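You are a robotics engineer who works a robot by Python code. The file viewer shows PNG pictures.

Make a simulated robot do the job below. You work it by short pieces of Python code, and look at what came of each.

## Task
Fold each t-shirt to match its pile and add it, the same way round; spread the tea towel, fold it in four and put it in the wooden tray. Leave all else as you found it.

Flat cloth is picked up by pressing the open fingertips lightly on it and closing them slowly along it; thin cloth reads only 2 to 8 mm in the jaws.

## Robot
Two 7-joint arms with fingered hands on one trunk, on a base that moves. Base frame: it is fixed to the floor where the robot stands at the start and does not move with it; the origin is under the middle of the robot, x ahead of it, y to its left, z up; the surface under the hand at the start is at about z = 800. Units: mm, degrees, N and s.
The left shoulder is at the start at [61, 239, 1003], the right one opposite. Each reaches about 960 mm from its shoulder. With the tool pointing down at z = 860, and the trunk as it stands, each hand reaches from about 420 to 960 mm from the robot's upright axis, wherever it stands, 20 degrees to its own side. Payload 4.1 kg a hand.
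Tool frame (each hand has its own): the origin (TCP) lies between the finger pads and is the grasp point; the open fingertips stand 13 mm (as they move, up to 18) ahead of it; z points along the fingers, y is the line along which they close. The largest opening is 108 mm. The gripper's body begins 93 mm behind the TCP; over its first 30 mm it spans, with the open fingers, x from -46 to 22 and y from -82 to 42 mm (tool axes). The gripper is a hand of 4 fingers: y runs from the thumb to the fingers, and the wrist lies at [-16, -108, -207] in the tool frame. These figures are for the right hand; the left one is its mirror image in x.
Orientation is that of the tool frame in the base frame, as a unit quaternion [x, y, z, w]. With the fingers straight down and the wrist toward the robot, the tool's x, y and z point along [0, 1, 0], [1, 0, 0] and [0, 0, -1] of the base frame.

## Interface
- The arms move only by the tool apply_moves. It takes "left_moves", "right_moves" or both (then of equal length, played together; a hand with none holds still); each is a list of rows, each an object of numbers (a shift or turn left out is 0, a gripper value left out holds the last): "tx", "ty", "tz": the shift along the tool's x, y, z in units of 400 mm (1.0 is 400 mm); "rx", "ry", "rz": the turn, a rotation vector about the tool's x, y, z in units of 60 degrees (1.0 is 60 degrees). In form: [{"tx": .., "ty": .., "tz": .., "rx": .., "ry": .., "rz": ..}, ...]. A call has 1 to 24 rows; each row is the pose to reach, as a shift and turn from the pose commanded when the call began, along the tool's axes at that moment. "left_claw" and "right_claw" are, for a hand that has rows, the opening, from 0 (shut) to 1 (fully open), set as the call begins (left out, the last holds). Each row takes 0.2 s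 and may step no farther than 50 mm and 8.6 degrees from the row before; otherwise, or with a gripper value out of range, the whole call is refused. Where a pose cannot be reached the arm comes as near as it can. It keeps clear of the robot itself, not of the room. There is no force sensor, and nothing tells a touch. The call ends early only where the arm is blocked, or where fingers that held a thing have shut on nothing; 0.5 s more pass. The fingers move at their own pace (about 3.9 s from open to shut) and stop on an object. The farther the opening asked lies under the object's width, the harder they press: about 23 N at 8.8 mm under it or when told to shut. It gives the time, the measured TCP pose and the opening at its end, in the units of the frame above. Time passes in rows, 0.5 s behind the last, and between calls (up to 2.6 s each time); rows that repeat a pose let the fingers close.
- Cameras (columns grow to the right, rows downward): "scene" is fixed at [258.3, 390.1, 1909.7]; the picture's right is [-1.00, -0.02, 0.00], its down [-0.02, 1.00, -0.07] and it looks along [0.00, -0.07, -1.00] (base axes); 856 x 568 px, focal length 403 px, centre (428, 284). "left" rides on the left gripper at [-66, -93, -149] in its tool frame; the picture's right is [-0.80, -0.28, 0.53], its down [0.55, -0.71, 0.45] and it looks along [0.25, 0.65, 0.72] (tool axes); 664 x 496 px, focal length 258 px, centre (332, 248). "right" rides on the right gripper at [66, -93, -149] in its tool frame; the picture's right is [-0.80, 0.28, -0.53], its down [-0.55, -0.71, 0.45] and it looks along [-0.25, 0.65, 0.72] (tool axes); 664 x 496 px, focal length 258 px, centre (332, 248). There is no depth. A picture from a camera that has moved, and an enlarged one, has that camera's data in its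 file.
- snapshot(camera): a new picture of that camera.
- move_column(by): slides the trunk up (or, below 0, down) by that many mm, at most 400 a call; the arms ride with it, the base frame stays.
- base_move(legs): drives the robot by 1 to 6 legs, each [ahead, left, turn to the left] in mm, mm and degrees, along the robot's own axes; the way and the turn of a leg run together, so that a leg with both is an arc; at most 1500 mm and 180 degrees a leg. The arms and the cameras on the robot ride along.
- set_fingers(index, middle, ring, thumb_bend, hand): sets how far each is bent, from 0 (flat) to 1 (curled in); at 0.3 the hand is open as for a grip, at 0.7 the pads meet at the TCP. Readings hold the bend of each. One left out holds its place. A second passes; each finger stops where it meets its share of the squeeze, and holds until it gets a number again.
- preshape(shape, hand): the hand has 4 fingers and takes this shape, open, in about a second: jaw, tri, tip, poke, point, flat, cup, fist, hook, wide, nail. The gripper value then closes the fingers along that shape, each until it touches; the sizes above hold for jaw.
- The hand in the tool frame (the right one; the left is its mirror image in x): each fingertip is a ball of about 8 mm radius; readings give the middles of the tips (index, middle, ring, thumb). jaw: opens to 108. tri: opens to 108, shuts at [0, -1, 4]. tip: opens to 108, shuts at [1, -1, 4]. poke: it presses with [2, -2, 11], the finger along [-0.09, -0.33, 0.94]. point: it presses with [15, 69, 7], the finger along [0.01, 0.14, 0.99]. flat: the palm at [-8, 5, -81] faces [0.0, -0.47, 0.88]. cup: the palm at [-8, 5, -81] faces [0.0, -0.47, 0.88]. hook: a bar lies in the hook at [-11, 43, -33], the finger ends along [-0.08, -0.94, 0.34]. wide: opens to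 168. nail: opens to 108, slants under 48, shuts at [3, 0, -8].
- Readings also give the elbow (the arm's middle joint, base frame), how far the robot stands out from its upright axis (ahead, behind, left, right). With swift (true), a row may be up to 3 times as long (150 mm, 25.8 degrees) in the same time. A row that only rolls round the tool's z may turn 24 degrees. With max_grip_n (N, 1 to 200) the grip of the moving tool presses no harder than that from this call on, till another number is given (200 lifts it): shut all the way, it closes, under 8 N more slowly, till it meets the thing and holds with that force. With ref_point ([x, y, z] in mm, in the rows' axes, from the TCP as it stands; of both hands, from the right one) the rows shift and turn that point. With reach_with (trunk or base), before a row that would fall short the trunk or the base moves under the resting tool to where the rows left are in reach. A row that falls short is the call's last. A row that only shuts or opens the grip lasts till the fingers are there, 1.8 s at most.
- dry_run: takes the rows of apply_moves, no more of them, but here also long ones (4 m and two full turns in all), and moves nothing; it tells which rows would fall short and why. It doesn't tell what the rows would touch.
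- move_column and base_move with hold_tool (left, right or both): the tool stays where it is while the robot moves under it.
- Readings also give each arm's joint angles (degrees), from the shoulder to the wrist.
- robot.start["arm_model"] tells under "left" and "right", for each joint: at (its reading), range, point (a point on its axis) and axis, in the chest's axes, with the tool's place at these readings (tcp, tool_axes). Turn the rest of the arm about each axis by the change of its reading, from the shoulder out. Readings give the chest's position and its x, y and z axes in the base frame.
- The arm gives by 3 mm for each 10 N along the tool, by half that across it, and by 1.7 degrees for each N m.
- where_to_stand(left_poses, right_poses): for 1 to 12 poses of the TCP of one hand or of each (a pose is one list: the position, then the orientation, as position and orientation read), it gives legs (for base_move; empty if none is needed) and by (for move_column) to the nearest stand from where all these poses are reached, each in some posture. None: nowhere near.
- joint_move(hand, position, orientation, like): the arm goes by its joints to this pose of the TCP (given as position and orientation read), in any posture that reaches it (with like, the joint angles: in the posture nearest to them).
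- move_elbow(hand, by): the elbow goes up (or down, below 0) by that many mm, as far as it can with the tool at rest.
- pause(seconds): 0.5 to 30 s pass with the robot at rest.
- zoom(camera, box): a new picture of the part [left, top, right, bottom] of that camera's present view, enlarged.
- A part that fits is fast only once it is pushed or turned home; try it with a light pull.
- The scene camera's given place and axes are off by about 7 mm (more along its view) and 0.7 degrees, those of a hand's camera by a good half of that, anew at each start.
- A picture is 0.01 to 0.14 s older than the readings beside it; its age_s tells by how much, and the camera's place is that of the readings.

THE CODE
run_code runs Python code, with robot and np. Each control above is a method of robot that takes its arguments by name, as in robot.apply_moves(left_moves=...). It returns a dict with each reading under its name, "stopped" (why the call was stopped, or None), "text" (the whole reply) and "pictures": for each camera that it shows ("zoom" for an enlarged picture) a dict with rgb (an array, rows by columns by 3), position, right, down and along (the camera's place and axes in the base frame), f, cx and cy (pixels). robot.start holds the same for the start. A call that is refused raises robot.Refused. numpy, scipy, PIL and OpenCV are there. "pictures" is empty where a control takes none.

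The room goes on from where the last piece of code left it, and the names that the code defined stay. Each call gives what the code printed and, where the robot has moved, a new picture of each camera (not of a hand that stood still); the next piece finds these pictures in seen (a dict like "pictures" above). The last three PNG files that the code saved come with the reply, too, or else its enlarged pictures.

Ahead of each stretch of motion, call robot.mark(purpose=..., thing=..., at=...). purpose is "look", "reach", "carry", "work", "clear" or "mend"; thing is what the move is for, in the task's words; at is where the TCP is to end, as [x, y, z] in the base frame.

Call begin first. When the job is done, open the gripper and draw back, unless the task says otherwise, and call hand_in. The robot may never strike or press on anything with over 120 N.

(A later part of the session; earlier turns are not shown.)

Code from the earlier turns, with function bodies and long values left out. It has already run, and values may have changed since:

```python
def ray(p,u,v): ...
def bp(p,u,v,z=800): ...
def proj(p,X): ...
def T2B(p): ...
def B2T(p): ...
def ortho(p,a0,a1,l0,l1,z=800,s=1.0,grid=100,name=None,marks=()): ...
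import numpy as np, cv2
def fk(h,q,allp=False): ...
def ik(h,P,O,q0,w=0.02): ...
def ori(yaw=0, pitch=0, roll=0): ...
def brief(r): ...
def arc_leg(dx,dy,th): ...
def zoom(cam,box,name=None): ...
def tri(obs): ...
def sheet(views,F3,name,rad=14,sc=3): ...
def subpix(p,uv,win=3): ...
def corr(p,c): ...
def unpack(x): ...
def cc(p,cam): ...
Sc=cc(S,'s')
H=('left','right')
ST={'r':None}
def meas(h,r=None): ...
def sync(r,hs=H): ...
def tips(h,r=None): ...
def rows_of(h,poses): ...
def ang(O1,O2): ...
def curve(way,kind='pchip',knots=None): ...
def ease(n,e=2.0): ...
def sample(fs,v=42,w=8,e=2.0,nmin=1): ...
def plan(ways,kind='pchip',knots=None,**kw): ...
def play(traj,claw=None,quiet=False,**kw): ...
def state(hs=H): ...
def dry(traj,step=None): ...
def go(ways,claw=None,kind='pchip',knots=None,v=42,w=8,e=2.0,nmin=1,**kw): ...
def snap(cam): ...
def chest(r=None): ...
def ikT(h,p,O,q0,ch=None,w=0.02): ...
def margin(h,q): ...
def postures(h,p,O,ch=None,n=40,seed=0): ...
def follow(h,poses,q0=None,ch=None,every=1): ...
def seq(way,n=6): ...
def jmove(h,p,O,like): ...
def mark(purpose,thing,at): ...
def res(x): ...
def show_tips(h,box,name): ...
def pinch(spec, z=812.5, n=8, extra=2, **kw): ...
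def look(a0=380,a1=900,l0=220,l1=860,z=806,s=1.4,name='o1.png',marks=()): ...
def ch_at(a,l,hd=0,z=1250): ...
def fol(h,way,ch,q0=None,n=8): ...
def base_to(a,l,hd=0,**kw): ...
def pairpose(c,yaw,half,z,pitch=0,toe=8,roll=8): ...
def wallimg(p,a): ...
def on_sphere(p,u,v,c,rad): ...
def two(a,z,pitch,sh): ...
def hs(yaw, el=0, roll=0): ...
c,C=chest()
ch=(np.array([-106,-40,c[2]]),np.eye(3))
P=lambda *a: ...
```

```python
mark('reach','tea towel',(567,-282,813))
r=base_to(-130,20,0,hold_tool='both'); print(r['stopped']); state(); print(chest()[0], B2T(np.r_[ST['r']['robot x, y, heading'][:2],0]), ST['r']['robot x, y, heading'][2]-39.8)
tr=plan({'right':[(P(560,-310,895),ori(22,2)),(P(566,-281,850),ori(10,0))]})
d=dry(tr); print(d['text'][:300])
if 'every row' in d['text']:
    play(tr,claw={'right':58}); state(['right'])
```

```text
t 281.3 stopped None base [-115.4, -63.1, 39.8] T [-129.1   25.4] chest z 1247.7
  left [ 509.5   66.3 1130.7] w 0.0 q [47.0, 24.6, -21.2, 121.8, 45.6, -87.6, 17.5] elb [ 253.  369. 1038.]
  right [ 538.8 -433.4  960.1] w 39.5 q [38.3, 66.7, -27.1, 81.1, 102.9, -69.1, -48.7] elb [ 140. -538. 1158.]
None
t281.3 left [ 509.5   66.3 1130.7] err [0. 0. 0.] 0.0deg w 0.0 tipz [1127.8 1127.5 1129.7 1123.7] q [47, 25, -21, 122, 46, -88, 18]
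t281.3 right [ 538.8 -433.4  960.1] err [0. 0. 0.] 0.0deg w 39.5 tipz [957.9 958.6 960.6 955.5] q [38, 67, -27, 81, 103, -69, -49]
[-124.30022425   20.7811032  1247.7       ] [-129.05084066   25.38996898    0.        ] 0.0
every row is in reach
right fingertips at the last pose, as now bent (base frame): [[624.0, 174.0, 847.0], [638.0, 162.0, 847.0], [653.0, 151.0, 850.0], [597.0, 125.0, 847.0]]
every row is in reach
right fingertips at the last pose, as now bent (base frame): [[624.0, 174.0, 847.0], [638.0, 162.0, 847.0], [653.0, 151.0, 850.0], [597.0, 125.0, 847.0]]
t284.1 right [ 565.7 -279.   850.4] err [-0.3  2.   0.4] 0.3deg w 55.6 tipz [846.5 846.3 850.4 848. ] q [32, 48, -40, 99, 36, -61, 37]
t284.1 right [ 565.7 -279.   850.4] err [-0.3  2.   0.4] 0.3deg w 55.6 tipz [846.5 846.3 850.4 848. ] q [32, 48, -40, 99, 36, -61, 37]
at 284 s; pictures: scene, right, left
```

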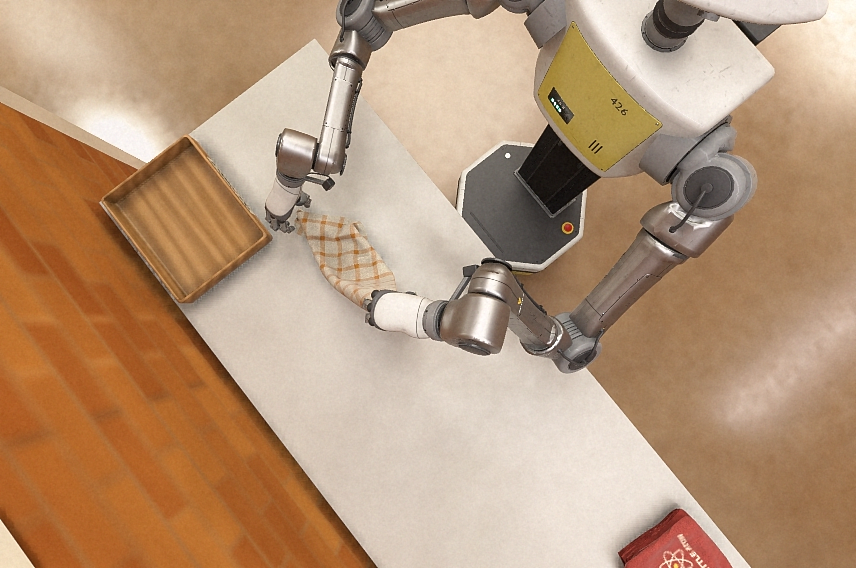

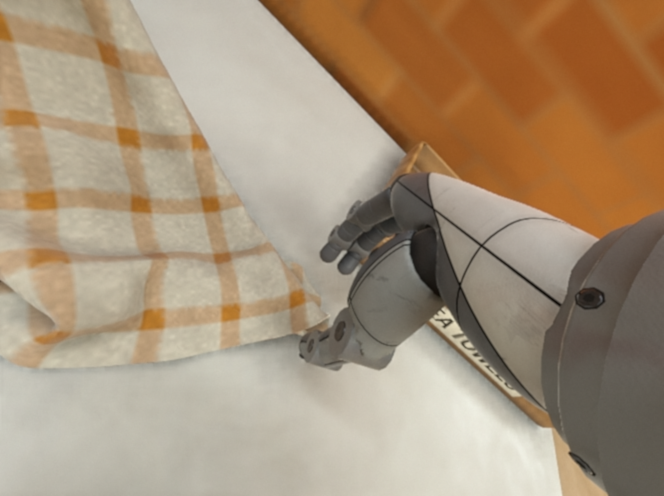

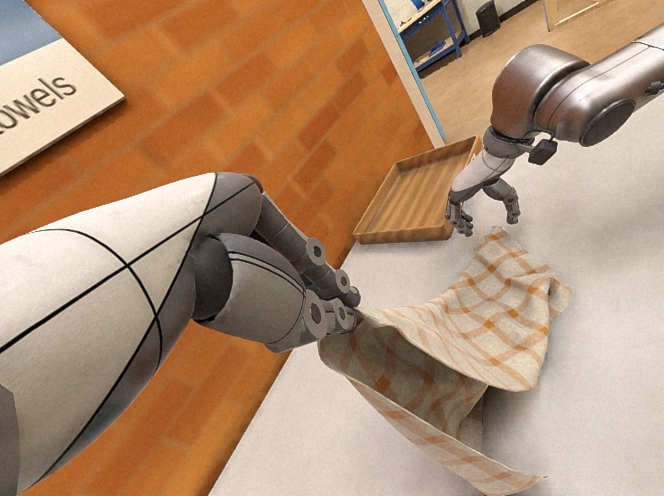

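```python
zc=cc(zoom('right',[250,230,390,370],'z2.png'),'r')
zd=cc(zoom('left',[440,180,560,280],'z1.png'),'l')
print(tips('right'))
tp=np.array(tips('right'))
o=ortho(zc,500,640,-340,-200,z=815,s=4,grid=20,name='o1.png')
```

```text
[[ 599.89520609 -264.00469645  846.50859741]
 [ 602.50360033 -282.23266296  846.34271644]
 [ 607.46858839 -298.90531193  850.37653223]
 [ 529.86754444 -289.15638139  847.98146841]]
at 287 s; pictures: z2.png, z1.png, o1.png
```

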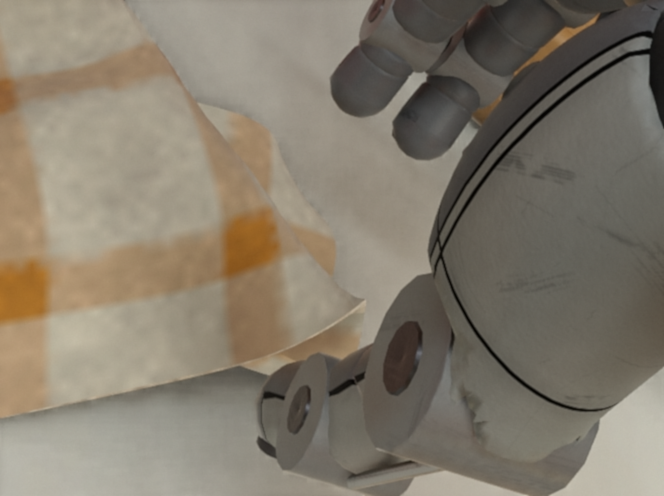

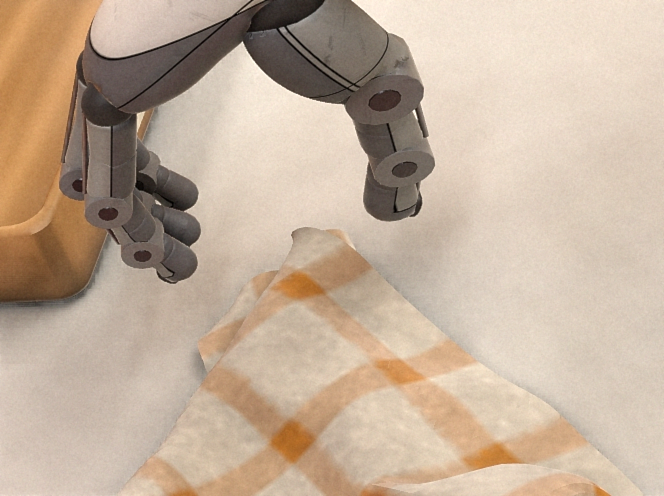

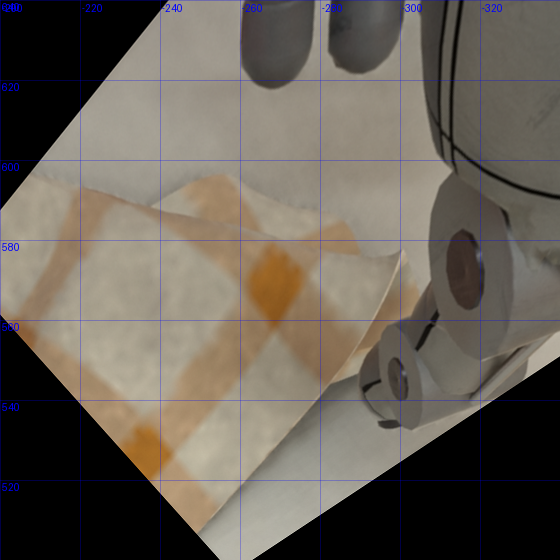

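```python
mark('reach','tea towel',(563,-268,813))
go({'right':[(P(563,-268,826),ori(10,0)),(P(563,-268,814.5),ori(10,0))]},v=16)
pinch({'right':(0,0)},z=812.5,n=9,extra=3)
state(['right'])
mark('work','tea towel',(470,-190,1160))
tr=plan({'right':[(P(545,-255,900),ori(14,5)),(P(470,-190,1160),ori(30,18))],
         'left':[(P(500,105,1140),ori(-48,18)),(P(470,265,1160),ori(-58,18))]},v=34)
d=dry(tr); print(d['text'][:100])
if 'every row' in d['text']:
    play(tr); state()
```

```text
t288.3 right [ 563.  -266.4  814.6] err [0.  1.6 0.1] 0.3deg w 55.6 tipz [810.7 810.5 814.6 812.2] q [30, 45, -42, 96, 32, -58, 37]
t291.2 right [ 563.2 -266.1  815.2] err [0.2 1.9 2.7] 0.4deg w 0.0 tipz [809.7 809.5 814.6 810.8] q [30, 45, -42, 96, 32, -58, 37]
t291.2 right [ 563.2 -266.1  815.2] err [0.2 1.9 2.7] 0.4deg w 0.0 tipz [809.7 809.5 814.6 810.8] q [30, 45, -42, 96, 32, -58, 37]
every row is in reach
left fingertips at the last pose, as now bent (base frame): [[189.0, 496.0, 1156.0], [197.0, 512.0, 1156.0], [199.0, 532.0, 1158.0], [183.0, 507.0, 1153.0]]
right fingertips at the last pose, as now bent (base frame): [[473.0, 164.0, 1156.0], [496.0, 157.0, 1156.0], [507.0, 146.0, 1160.0], [477.0, 148.0, 1152.0]]
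every row is in reach
left fingertips at the last pose, as now bent (base frame): [[189.0, 496.0, 11
t295.1 right [ 469.4 -187.3 1160.3] err [-0.6  2.7  0.3] 0.3deg w 0.0 tipz [1156.5 1156.  1159.1 1154.2] q [41, 66, -24, 136, 56, -69, 40]
t295.1 left [ 469.5  267.6 1159. ] err [-0.5  2.6 -1. ] 0.3deg w 0.0 tipz [1156.  1155.9 1158.1 1152. ] q [37, 43, 5, 121, 83, -91, -6]
t295.1 left [ 469.5  267.6 1159. ] err [-0.5  2.6 -1. ] 0.3deg w 0.0 tipz [1156.  1155.9 1158.1 1152. ] q [37, 43, 5, 121, 83, -91, -6]
t295.1 right [ 469.4 -187.3 1160.3] err [-0.6  2.7  0.3] 0.3deg w 0.0 tipz [1156.5 1156.  1159.1 1154.2] q [41, 66, -24, 136, 56, -69, 40]
at 295 s; pictures: scene, right, left
```

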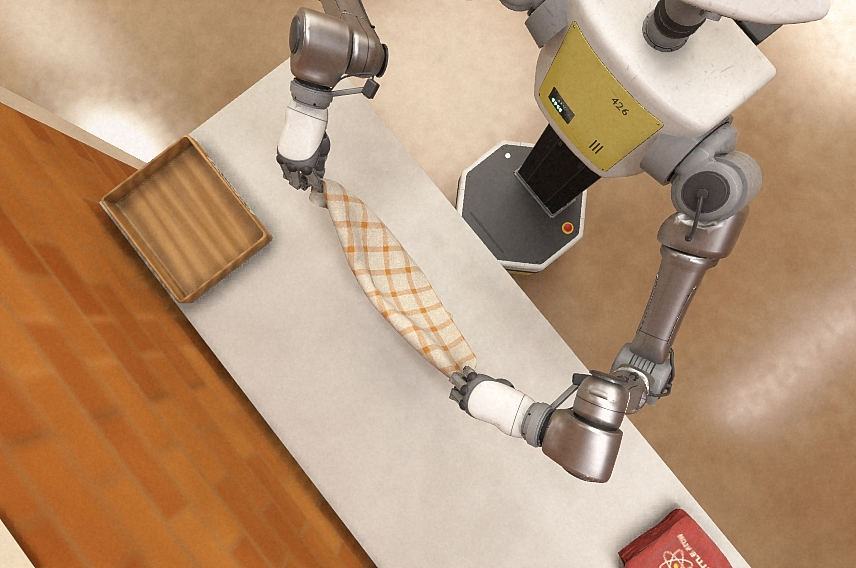

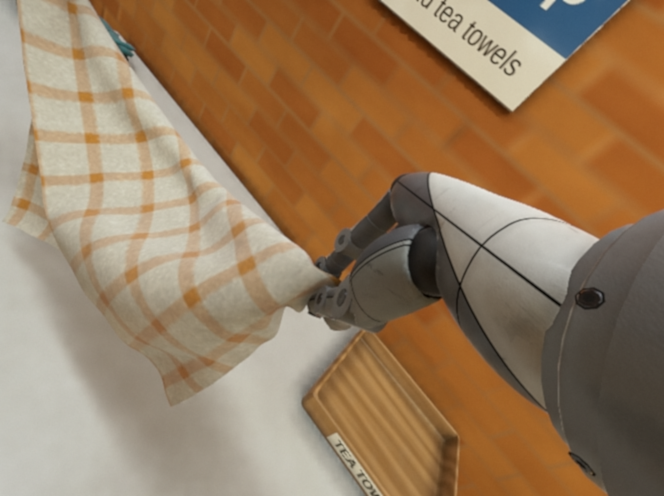

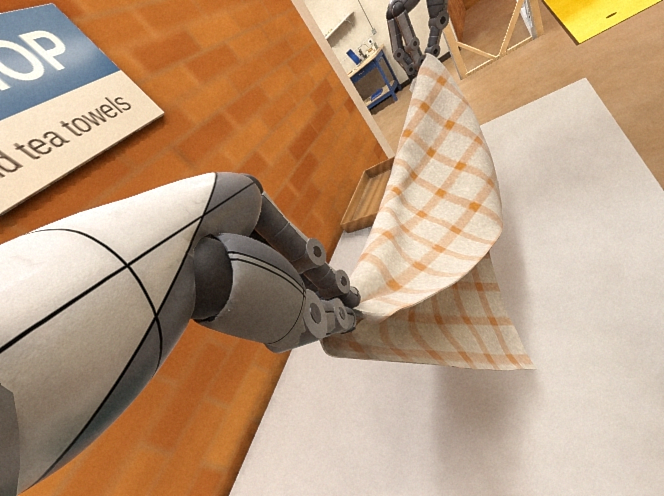

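```python
pr=cc(seen['right'],'r'); pl=cc(seen['left'],'l')
print('B2',tri([(pr,5,222),(pl,535,369)]))
for z in (820,840,860,880,900,920): 
    X=B2T(bp(pr,170,405,z)); print(z,X.round(), proj(pl,T2B(X[None])).round(), proj(Sc,T2B(X[None])).round())
z1=zoom('left',[340,40,580,400],'z1.png'); z2=zoom('right',[0,100,340,430],'z2.png'); z3=zoom('scene',[290,160,500,400],'z3.png')
```

```text
B2 (array([409.1, 178.2, 857.6]), array([1.1, 1.1]))
820 [ 477. -151.  820.] [[485. 224.]] [[356. 235.]]
840 [ 470. -153.  840.] [[486. 216.]] [[356. 231.]]
860 [ 463. -155.  860.] [[486. 208.]] [[357. 227.]]
880 [ 456. -157.  880.] [[487. 199.]] [[357. 223.]]
900 [ 449. -159.  900.] [[488. 190.]] [[357. 219.]]
920 [ 442. -162.  920.] [[489. 181.]] [[358. 215.]]
at 297 s; pictures: z1.png, z2.png, z3.png
```

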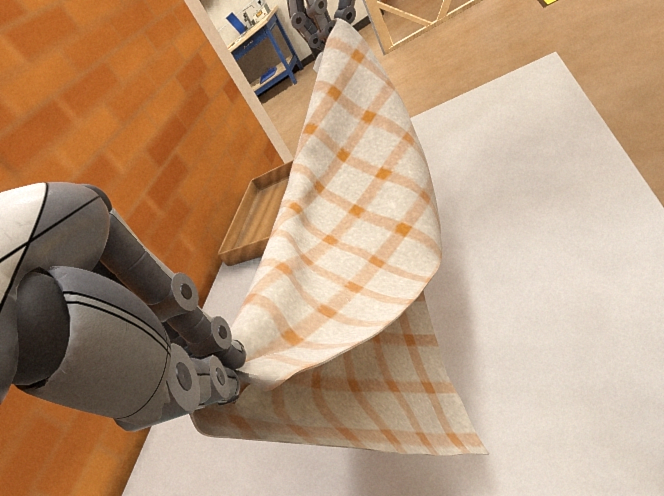

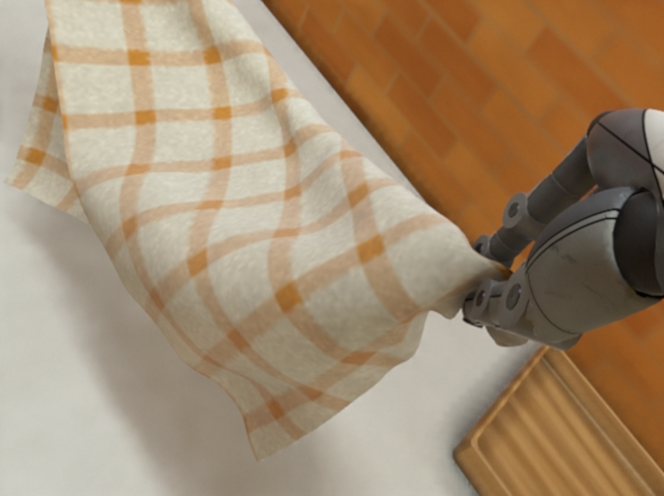

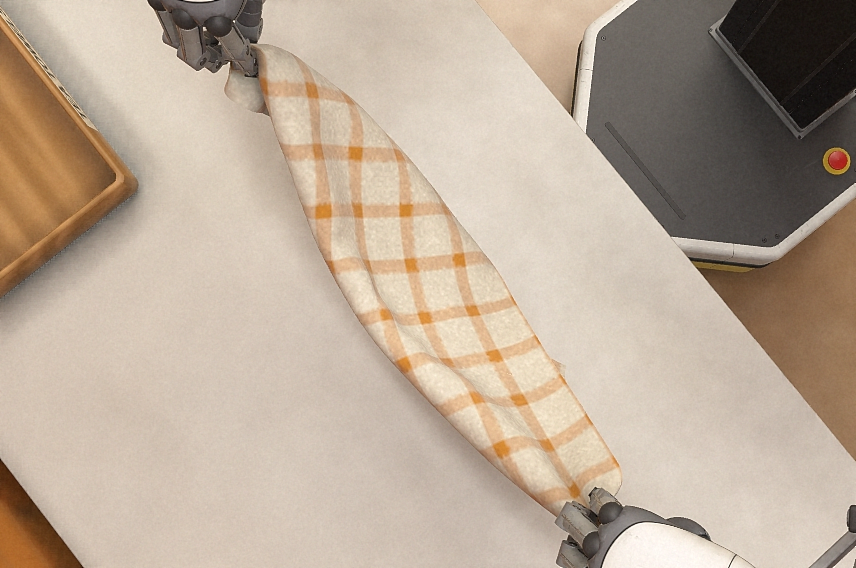

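```python
mark('work','tea towel',(725,-195,832))
tr=plan({'right':[(P(505,-192,1095),ori(30,16)),(P(610,-195,955),ori(30,10)),(P(725,-195,832),ori(28,5))],
         'left':[(P(505,270,1095),ori(-58,16)),(P(610,276,955),ori(-58,10)),(P(725,278,840),ori(-56,5))]},v=30)
d=dry(tr); print(d['text'][:30])
if 'every row' in d['text']:
    play(tr); 
    p,o=look(350,820,-300,380,z=806,s=1.3)
```

```text
left hand would fall short: row 15, 16 (row 15: the arm is stretched; short by 18.0 mm and 1.0 degrees; the last pose is in reach with the trunk moved by -150.0 mm; with reach_with the robot looks for a place from which the rows are in reach)
left fingertips at the last pose, as now bent (base frame): [[376.0, 669.0, 836.0], [384.0, 685.0, 835.0], [385.0, 705.0, 838.0], [369.0, 680.0, 835.0]]
right fingertips at the last pose, as now bent (base frame): [[673.0, 324.0, 828.0], [694.0, 313.0, 828.0], [705.0, 303.0, 833.0], [676.0, 309.0, 828.0]]
left hand would fall short: ro
at 297 s; pictures: scene
```

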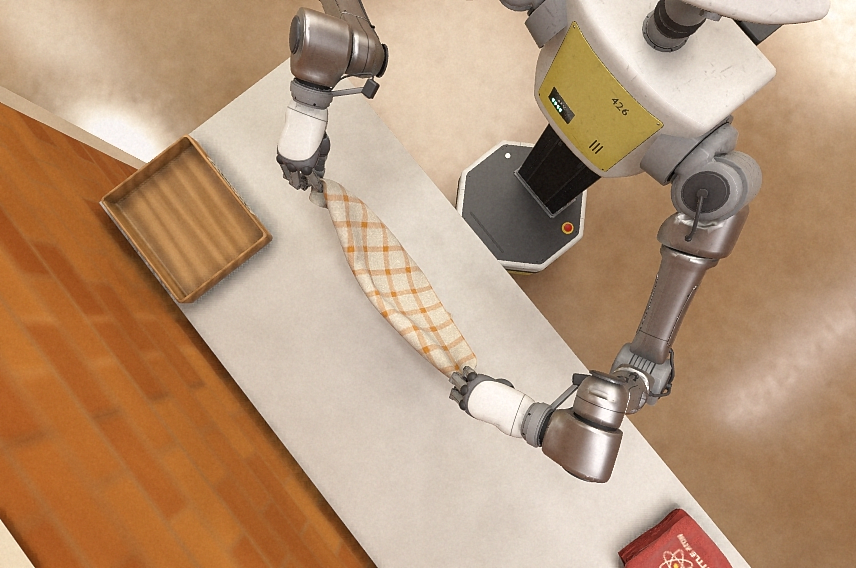

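```python
mark('work','tea towel',(715,-195,832))
tr=plan({'right':[(P(498,-192,1095),ori(30,16)),(P(600,-195,955),ori(30,10)),(P(715,-195,832),ori(28,5))],
         'left':[(P(498,270,1095),ori(-56,18)),(P(598,274,965),ori(-52,16)),(P(700,276,862),ori(-46,14))]},v=30)
d=dry(tr); print(d['text'][:30])
if 'every row' in d['text']:
    play(tr); 
    p,o=look(350,820,-300,380,z=806,s=1.3)
```

```text
every row is in reach
left fingertips at the last pose, as now bent (base frame): [[361.0, 651.0, 858.0], [366.0, 669.0, 858.0], [363.0, 688.0, 860.0], [352.0, 661.0, 855.0]]
right fingertips at the last pose, as now bent (base frame): [[665.0, 317.0, 828.0], [686.0, 306.0, 828.0], [698.0, 297.0, 833.0], [669.0, 303.0, 828.0]]
every row is in reach
left fin
t301.0 right [ 715.3 -192.7  832.2] err [0.3 2.3 0.2] 0.2deg w 0.0 tipz [827.4 827.1 831.2 827.7] q [53, 31, -47, 57, 58, -43, 0]
t301.0 left [699.4 278.  860.7] err [-0.6  2.  -1.3] 0.3deg w 0.0 tipz [857.6 857.3 859.6 854.3] q [48, 25, -11, 55, 65, -60, -45]
at 301 s; pictures: scene, right, left, o1.png
```

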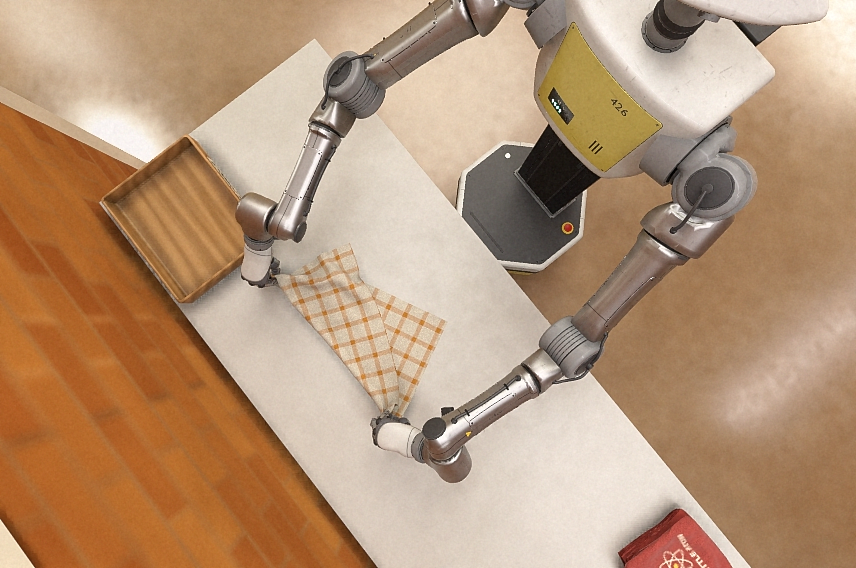

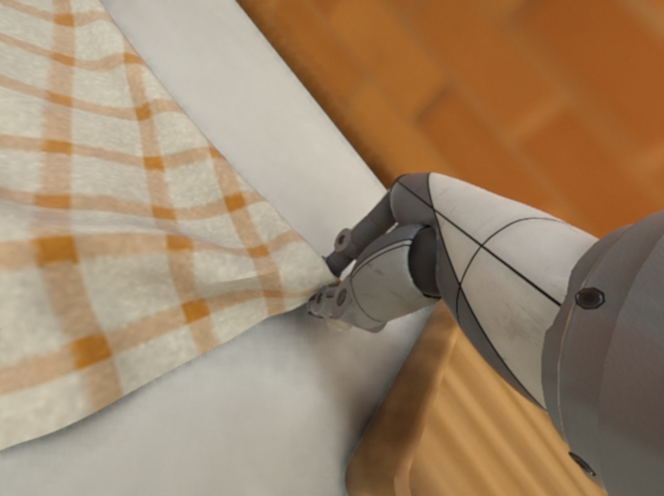

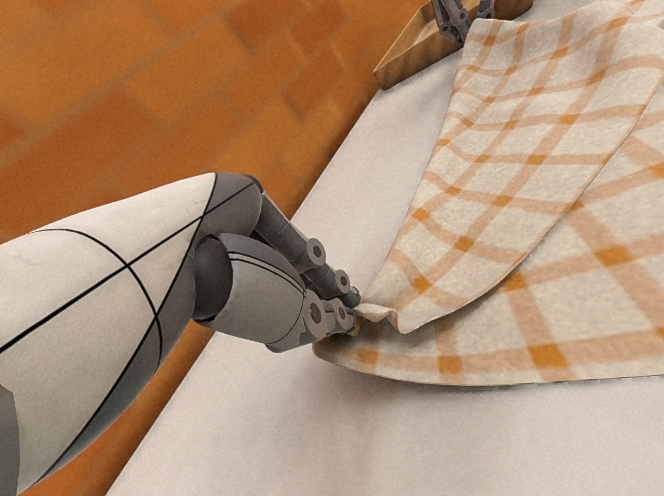

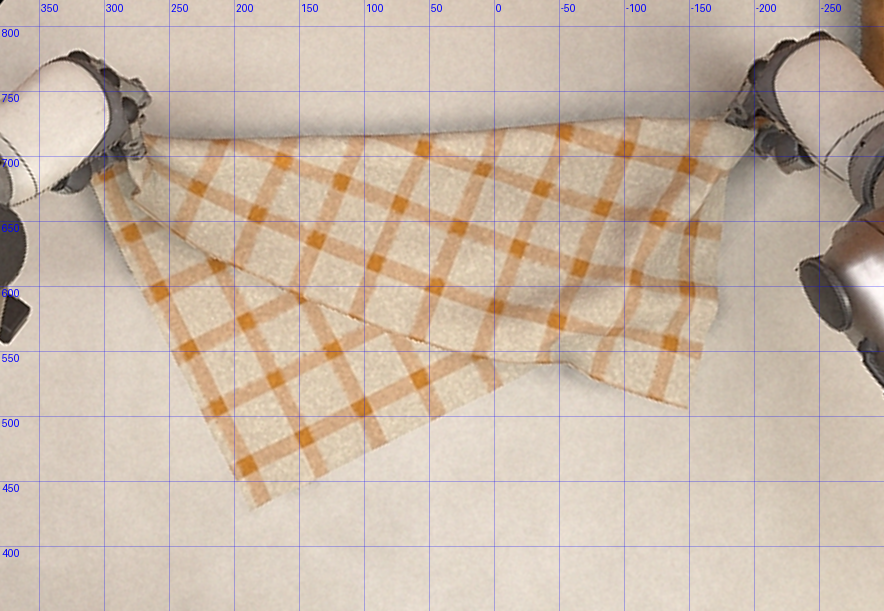

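```python
mark('clear','tea towel',(712,-203,880))
tr=plan({'right':[(P(716,-197,838),ori(28,5)),(P(712,-203,880),ori(28,4))]},v=9,nmin=6)
play(tr,claw={'right':40})
mark('reach','tea towel',(538,-130,813))
go({'right':[(P(620,-165,895),ori(30,2)),(P(538,-132,845),ori(30,0))]},v=34)
p,o=look(450,800,-280,60,z=804,s=2.2)
print(tips('right').round())
```

```text
t303.7 right [ 711.1 -201.   880.3] err [-0.9  2.   0.3] 0.3deg w 39.5 tipz [878.6 878.3 881.8 875.2] q [54, 35, -46, 65, 58, -49, 4]
t306.5 right [ 538.  -129.8  845.5] err [0.  2.2 0.5] 0.2deg w 39.5 tipz [841.8 841.5 844.9 842.5] q [37, 41, -48, 103, 37, -61, 29]
[[ 558. -109.  842.]
 [ 567. -125.  841.]
 [ 576. -139.  845.]
 [ 514. -146.  842.]]
at 307 s; pictures: scene, right, o1.png
```

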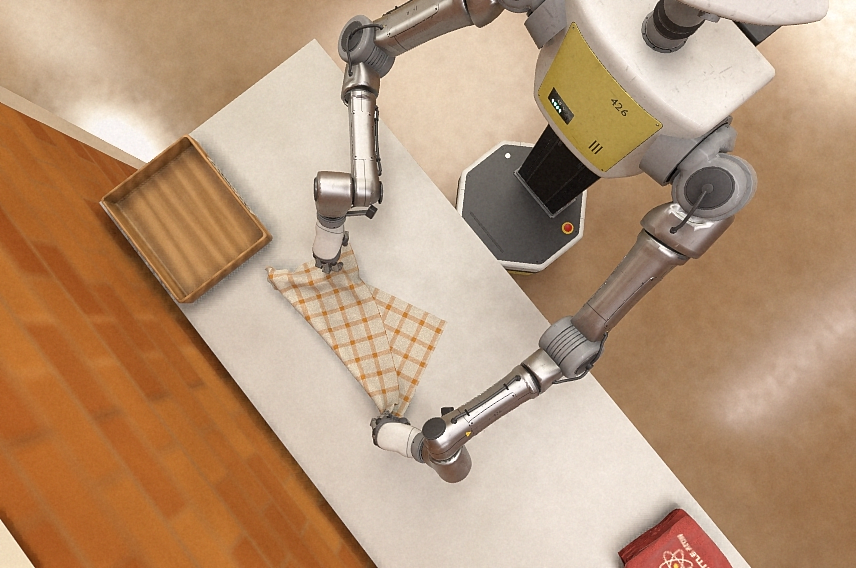

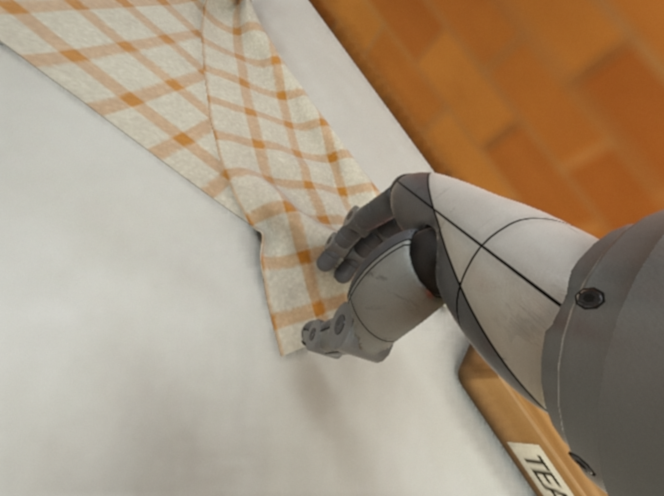

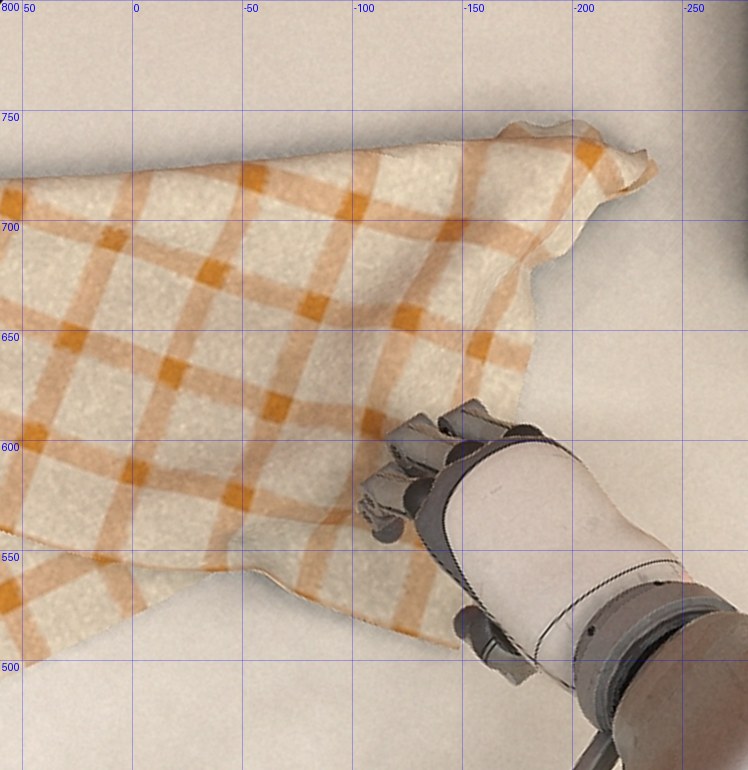

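```python
zc=cc(zoom('right',[220,200,380,380],'z2.png'),'r')
o=ortho(zc,470,620,-190,-40,z=803,s=4,grid=20,name='o1.png')
```

```text
at 309 s; pictures: z2.png, o1.png
```

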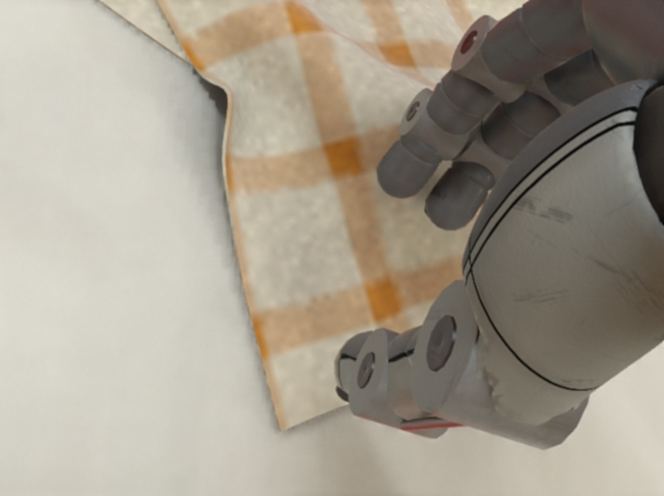

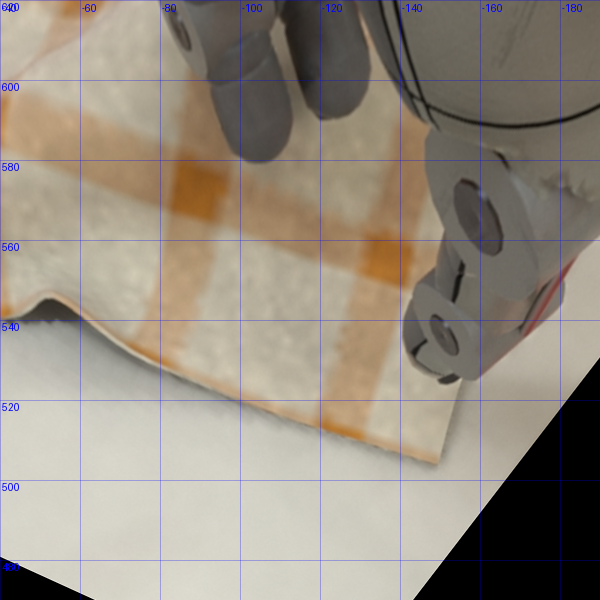

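```python
mark('reach','tea towel',(539,-128,813))
go({'right':[(P(539,-129,824),ori(30,0)),(P(539,-129,814.5),ori(30,0))]},v=16)
pinch({'right':(0,0)},z=812.3,n=7,extra=2)
mark('work','tea towel',(715,-165,1140))
tr=plan({'right':[(P(555,-126,865),ori(31,4)),(P(630,-145,1000),ori(36,14)),(P(715,-165,1140),ori(42,22))],
         'left':[(P(702,272,900),ori(-45,15)),(P(708,268,1015),ori(-44,18)),(P(715,265,1140),ori(-42,22))]},v=32)
d=dry(tr); print(d['text'][:30])
if 'every row' in d['text']:
    play(tr)
```

```text
t310.1 right [ 538.6 -127.1  814.5] err [-0.4  1.9  0. ] 0.2deg w 39.5 tipz [810.8 810.4 813.9 811.5] q [36, 39, -50, 99, 35, -58, 28]
t312.4 right [ 539.  -127.2  813.2] err [-0.   1.8  0.9] 0.2deg w 0.0 tipz [807.9 810.7 813.5 810.5] q [35, 39, -50, 99, 35, -58, 28]
every row is in reach
left fingertips at the last pose, as now bent (base frame): [[380.0, 653.0, 1136.0], [384.0, 671.0, 1136.0], [379.0, 690.0, 1138.0], [371.0, 662.0, 1132.0]]
right fingertips at the last pose, as now bent (base frame): [[644.0, 338.0, 1137.0], [661.0, 331.0, 1138.0], [680.0, 328.0, 1141.0], [651.0, 332.0, 1137.0]]
every row is in reach
left fin
t315.7 right [ 715.2 -162.5 1140.9] err [0.2 2.5 0.9] 0.3deg w 0.0 tipz [1138.1 1138.1 1142.5 1138.1] q [64, 46, -36, 80, 76, -53, -5]
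t315.7 left [ 714.5  267.4 1139.3] err [-0.5  2.4 -0.7] 0.1deg w 0.0 tipz [1136.5 1136.5 1138.4 1131.8] q [58, 32, -6, 75, 63, -73, -20]
at 316 s; pictures: scene, right, left
```

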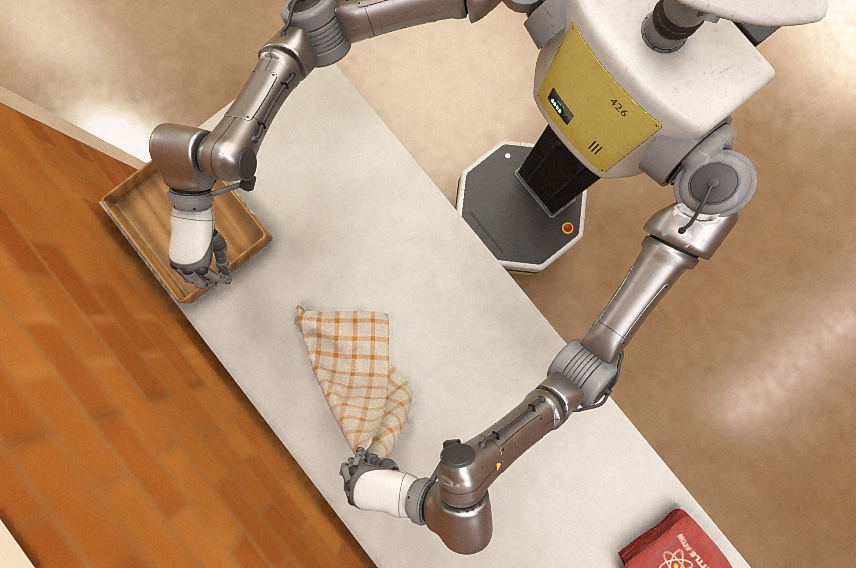

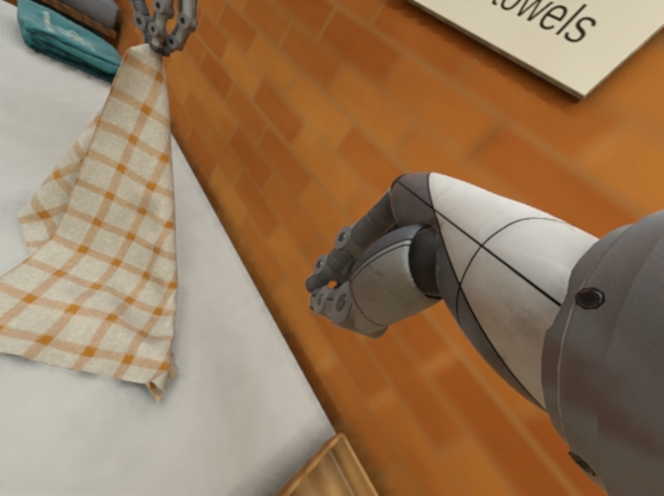

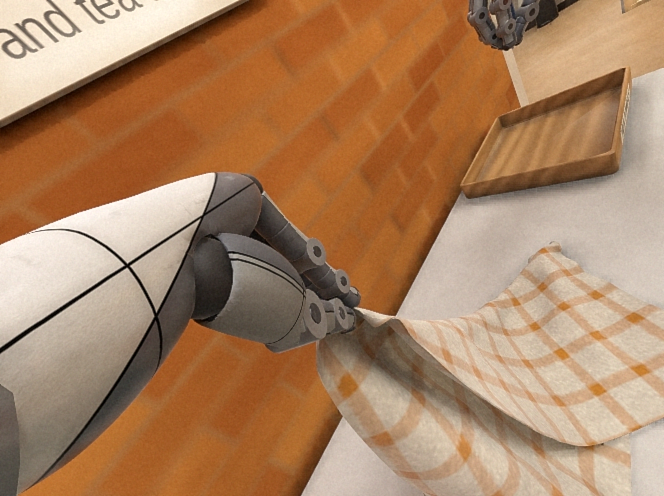

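```python
p,o=look(420,780,-200,200,z=804,s=2.0)
zc=cc(zoom('right',[280,220,400,340],'z2.png'),'r')
print(ST['r']['right_bend'],ST['r']['left_bend']); 
for h in H:
    p_,O_=meas(h); print(h,((np.array(tips(h))-p_)@O_).round(1))
```

```text
[0.69, 0.71, 0.71, 0.72] [0.7, 0.7, 0.72, 0.7]
left [[-9.6  1.2  3.5]
 [ 8.6  3.   4.3]
 [27.5  0.5  1.2]
 [-1.1 -9.3  4.3]]
right [[  9.4   4.    4.6]
 [-10.9   3.    4.3]
 [-26.9   4.   -0. ]
 [  2.2  -4.9   1. ]]
at 318 s; pictures: o1.png, z2.png
```

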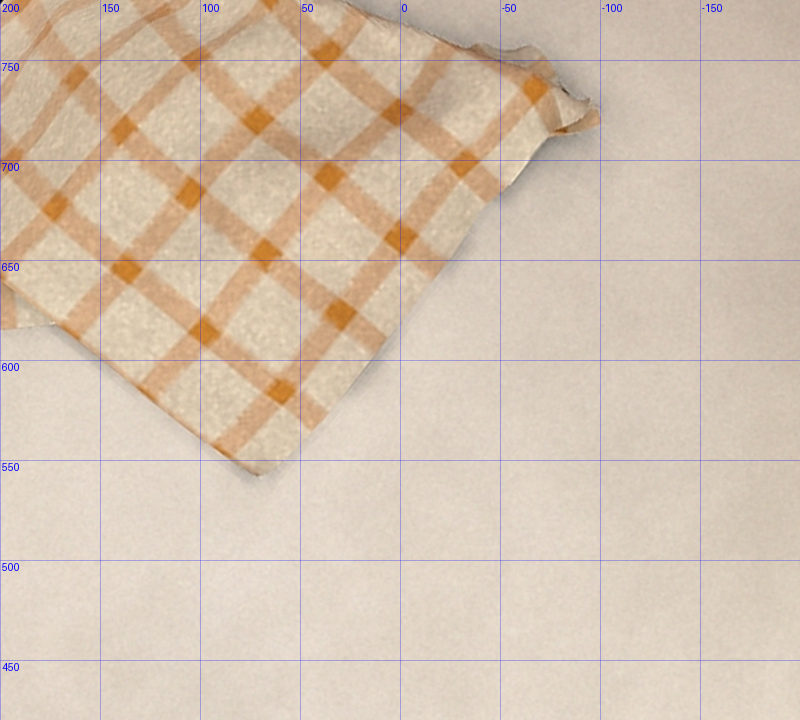

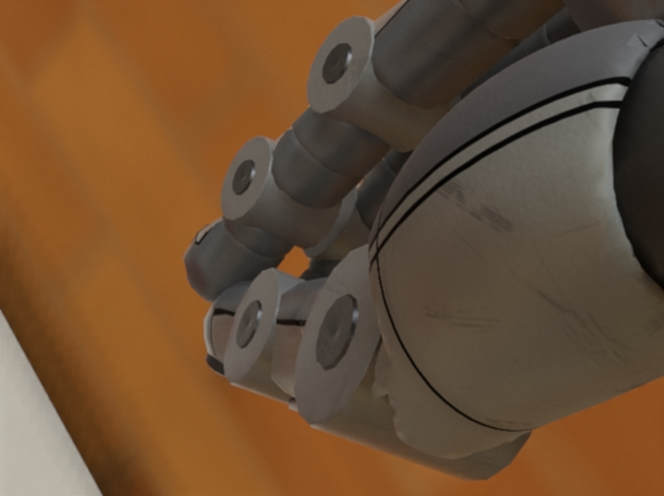

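```python
mark('mend','tea towel',(591,77,812))
Og=ori(8,1.5)
tr=plan({'right':[(P(630,-5,950),ori(18,8)),(P(592,72,850),Og),(P(591,75,826),Og)]},v=34)
d=dry(tr); print(d['text'][:30])
if 'every row' in d['text']:
    play(tr,claw={'right':46})
    go({'right':[(P(591,75,813.5),Og)]},v=8)
    print(tips('right').round(1))
    zc=cc(zoom('right',[240,210,400,380],'z1.png'),'r')
```

```text
every row is in reach
right fingertips at the last pose, as now bent (base frame): [[401.0, 448.0, 821.0], [414.0, 433.0, 822.0], [427.0, 422.0, 826.0], [400.0, 435.0, 824.0]]
every row is in reach
right fi
t322.3 right [591.   76.9 826.8] err [-0.   1.9  0.8] 0.3deg w 45.2 tipz [823.6 823.8 827.7 823.8] q [50, 11, -58, 75, 14, -70, 61]
t323.9 right [591.1  76.6 813.7] err [0.1 1.6 0.2] 0.3deg w 46.8 tipz [810.5 810.7 814.6 810.8] q [49, 10, -59, 73, 14, -68, 61]
[[620.6  89.1 810.5]
 [621.9  69.5 810.7]
 [625.9  54.1 814.6]
 [560.8  69.4 810.8]]
at 324 s; pictures: scene, right, z1.png
```

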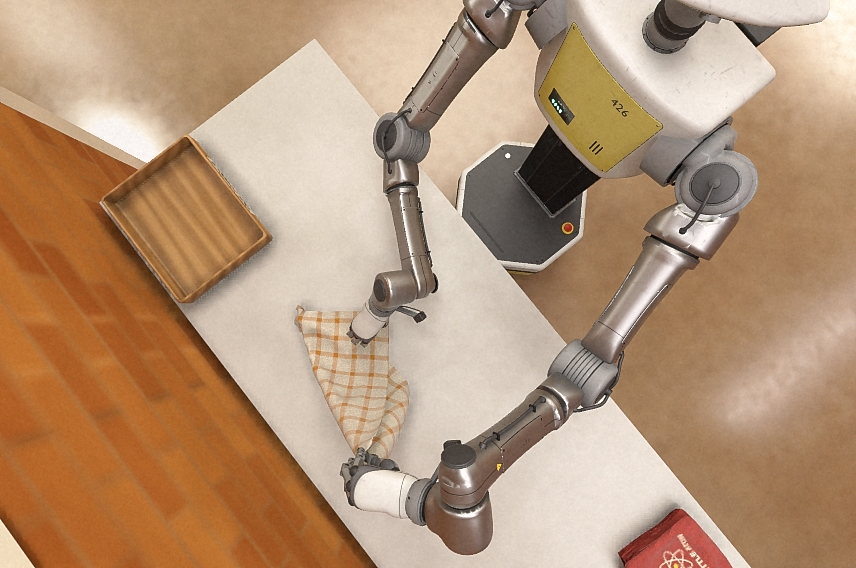

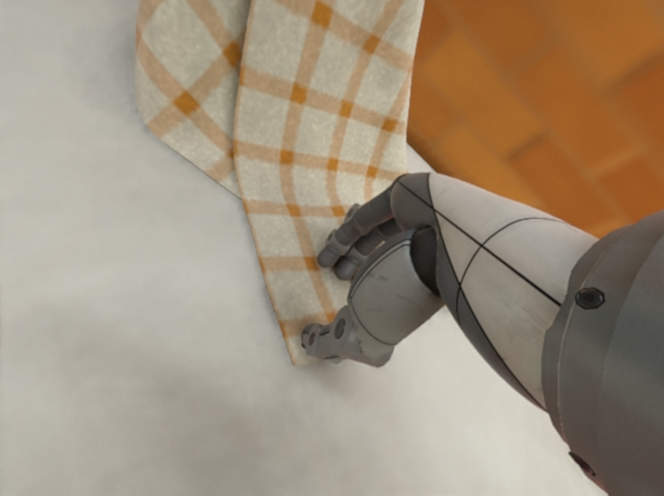

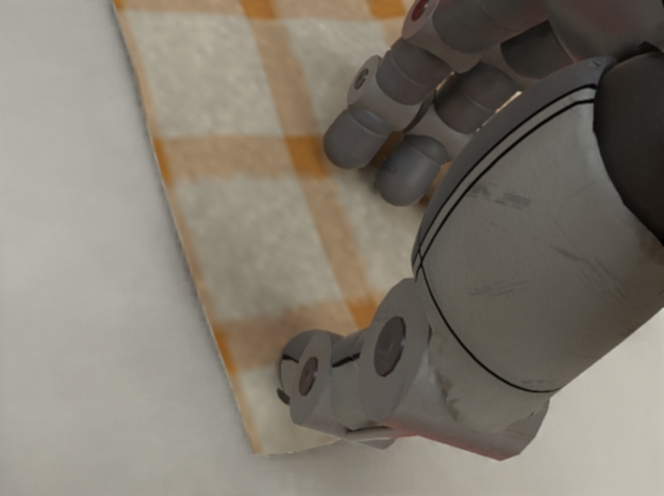

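```python
pinch({'right':(0,0)},z=811,n=8,extra=3)
zc=cc(zoom('right',[240,210,400,380],'z1.png'),'r')
p_,O_=meas('right'); print(((np.array(tips('right'))-p_)@O_).round(1), ST['r']['right_bend'])
```

```text
t326.6 right [590.8  77.1 813. ] err [-0.2  2.1  2. ] 0.3deg w 0.0 tipz [808.5 809.  812.9 809.7] q [49, 10, -59, 73, 13, -68, 61]
[[ 11.2   0.5   4.5]
 [ -7.6  -1.3   4. ]
 [-26.4   0.8   0.2]
 [  1.3  -1.6   3.2]] [0.7, 0.72, 0.71, 0.7]
at 327 s; pictures: scene, right, z1.png
```

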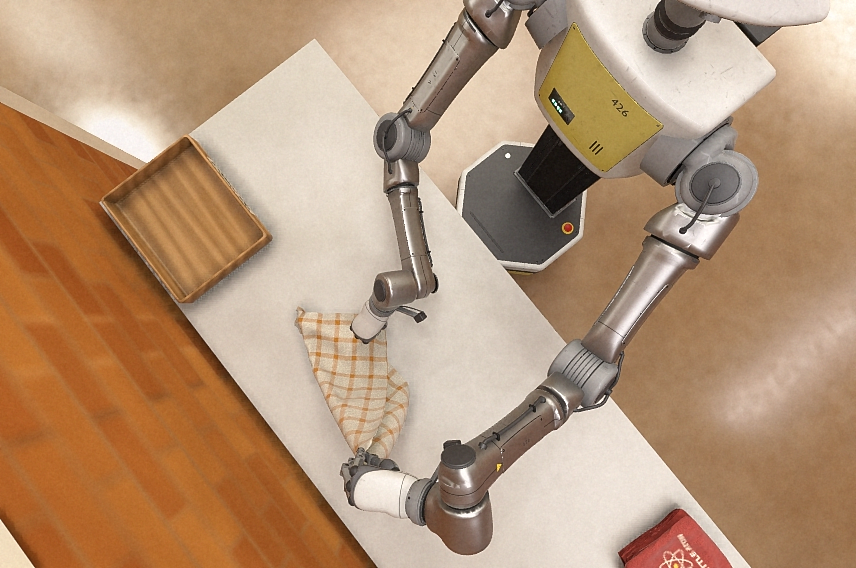

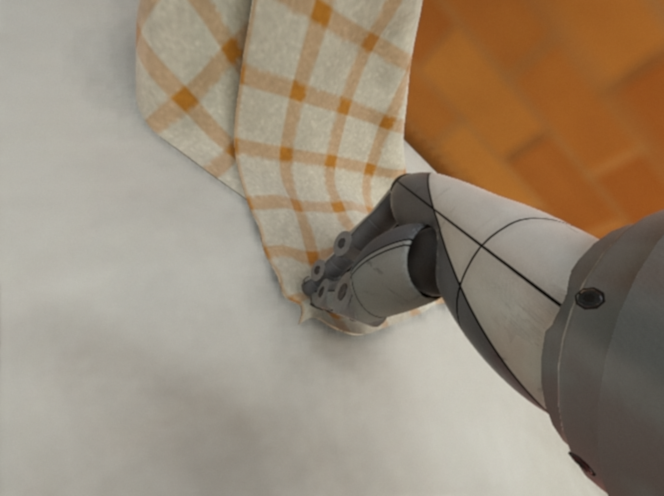

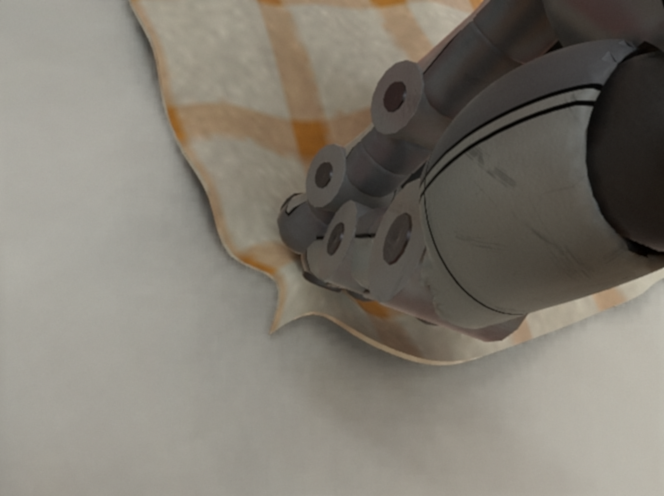

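```python
mark('work','tea towel',(715,-140,1140))
go({'right':[(P(594,76,835),ori(9,2)),(P(606,66,880),ori(13,5))]},v=14)
zc=cc(zoom('right',[220,190,420,400],'z1.png'),'r')
p_,O_=meas('right'); print(((np.array(tips('right'))-p_)@O_).round(1), ST['r']['right_bend'])
```

```text
t328.6 right [605.3  68.2 879.8] err [-0.7  2.2 -0.2] 0.3deg w 0.0 tipz [875.2 876.  880.6 877.3] q [52, 15, -57, 81, 17, -70, 56]
[[  8.5   5.8   5.1]
 [-10.5   2.    4. ]
 [-27.3   4.   -0.4]
 [  1.4  -3.4   2.2]] [0.69, 0.71, 0.71, 0.7]
at 329 s; pictures: scene, right, z1.png
```

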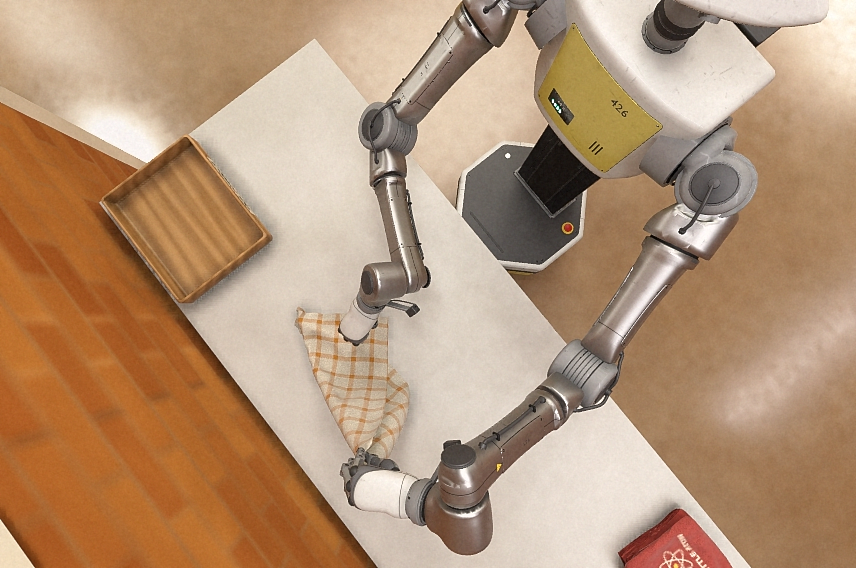

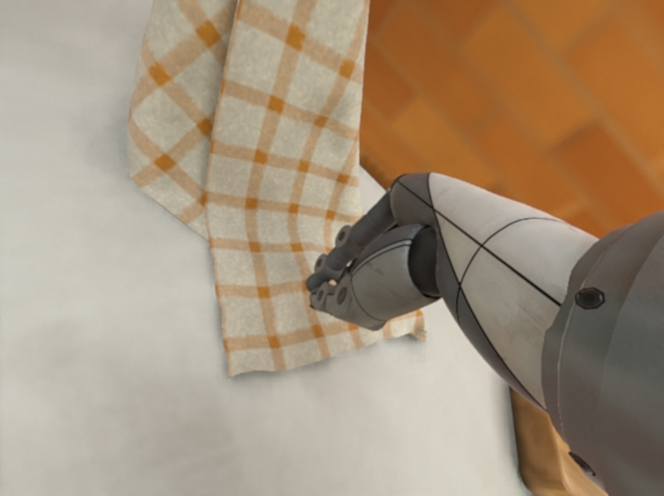

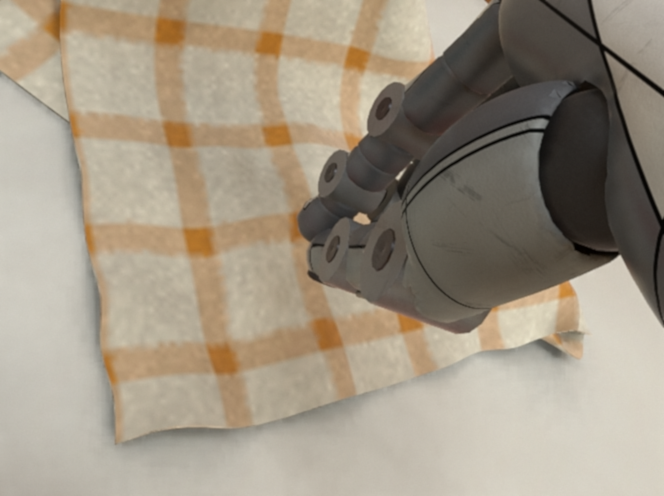

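```python
zc=cc(zoom('right',[190,180,390,400],'z1.png'),'r')
o=ortho(zc,510,690,0,190,z=802,s=4,grid=20,name='o1.png')
pr=cc(seen['right'],'r')
print(B2T(bp(pr,231,376,802)).round(),B2T(bp(pr,216,280,802)).round(),B2T(bp(pr,325,358,802)).round())
```

```text
[549.  77. 802.] [598. 140. 802.] [612.  15. 802.]
at 330 s; pictures: z1.png, o1.png
```

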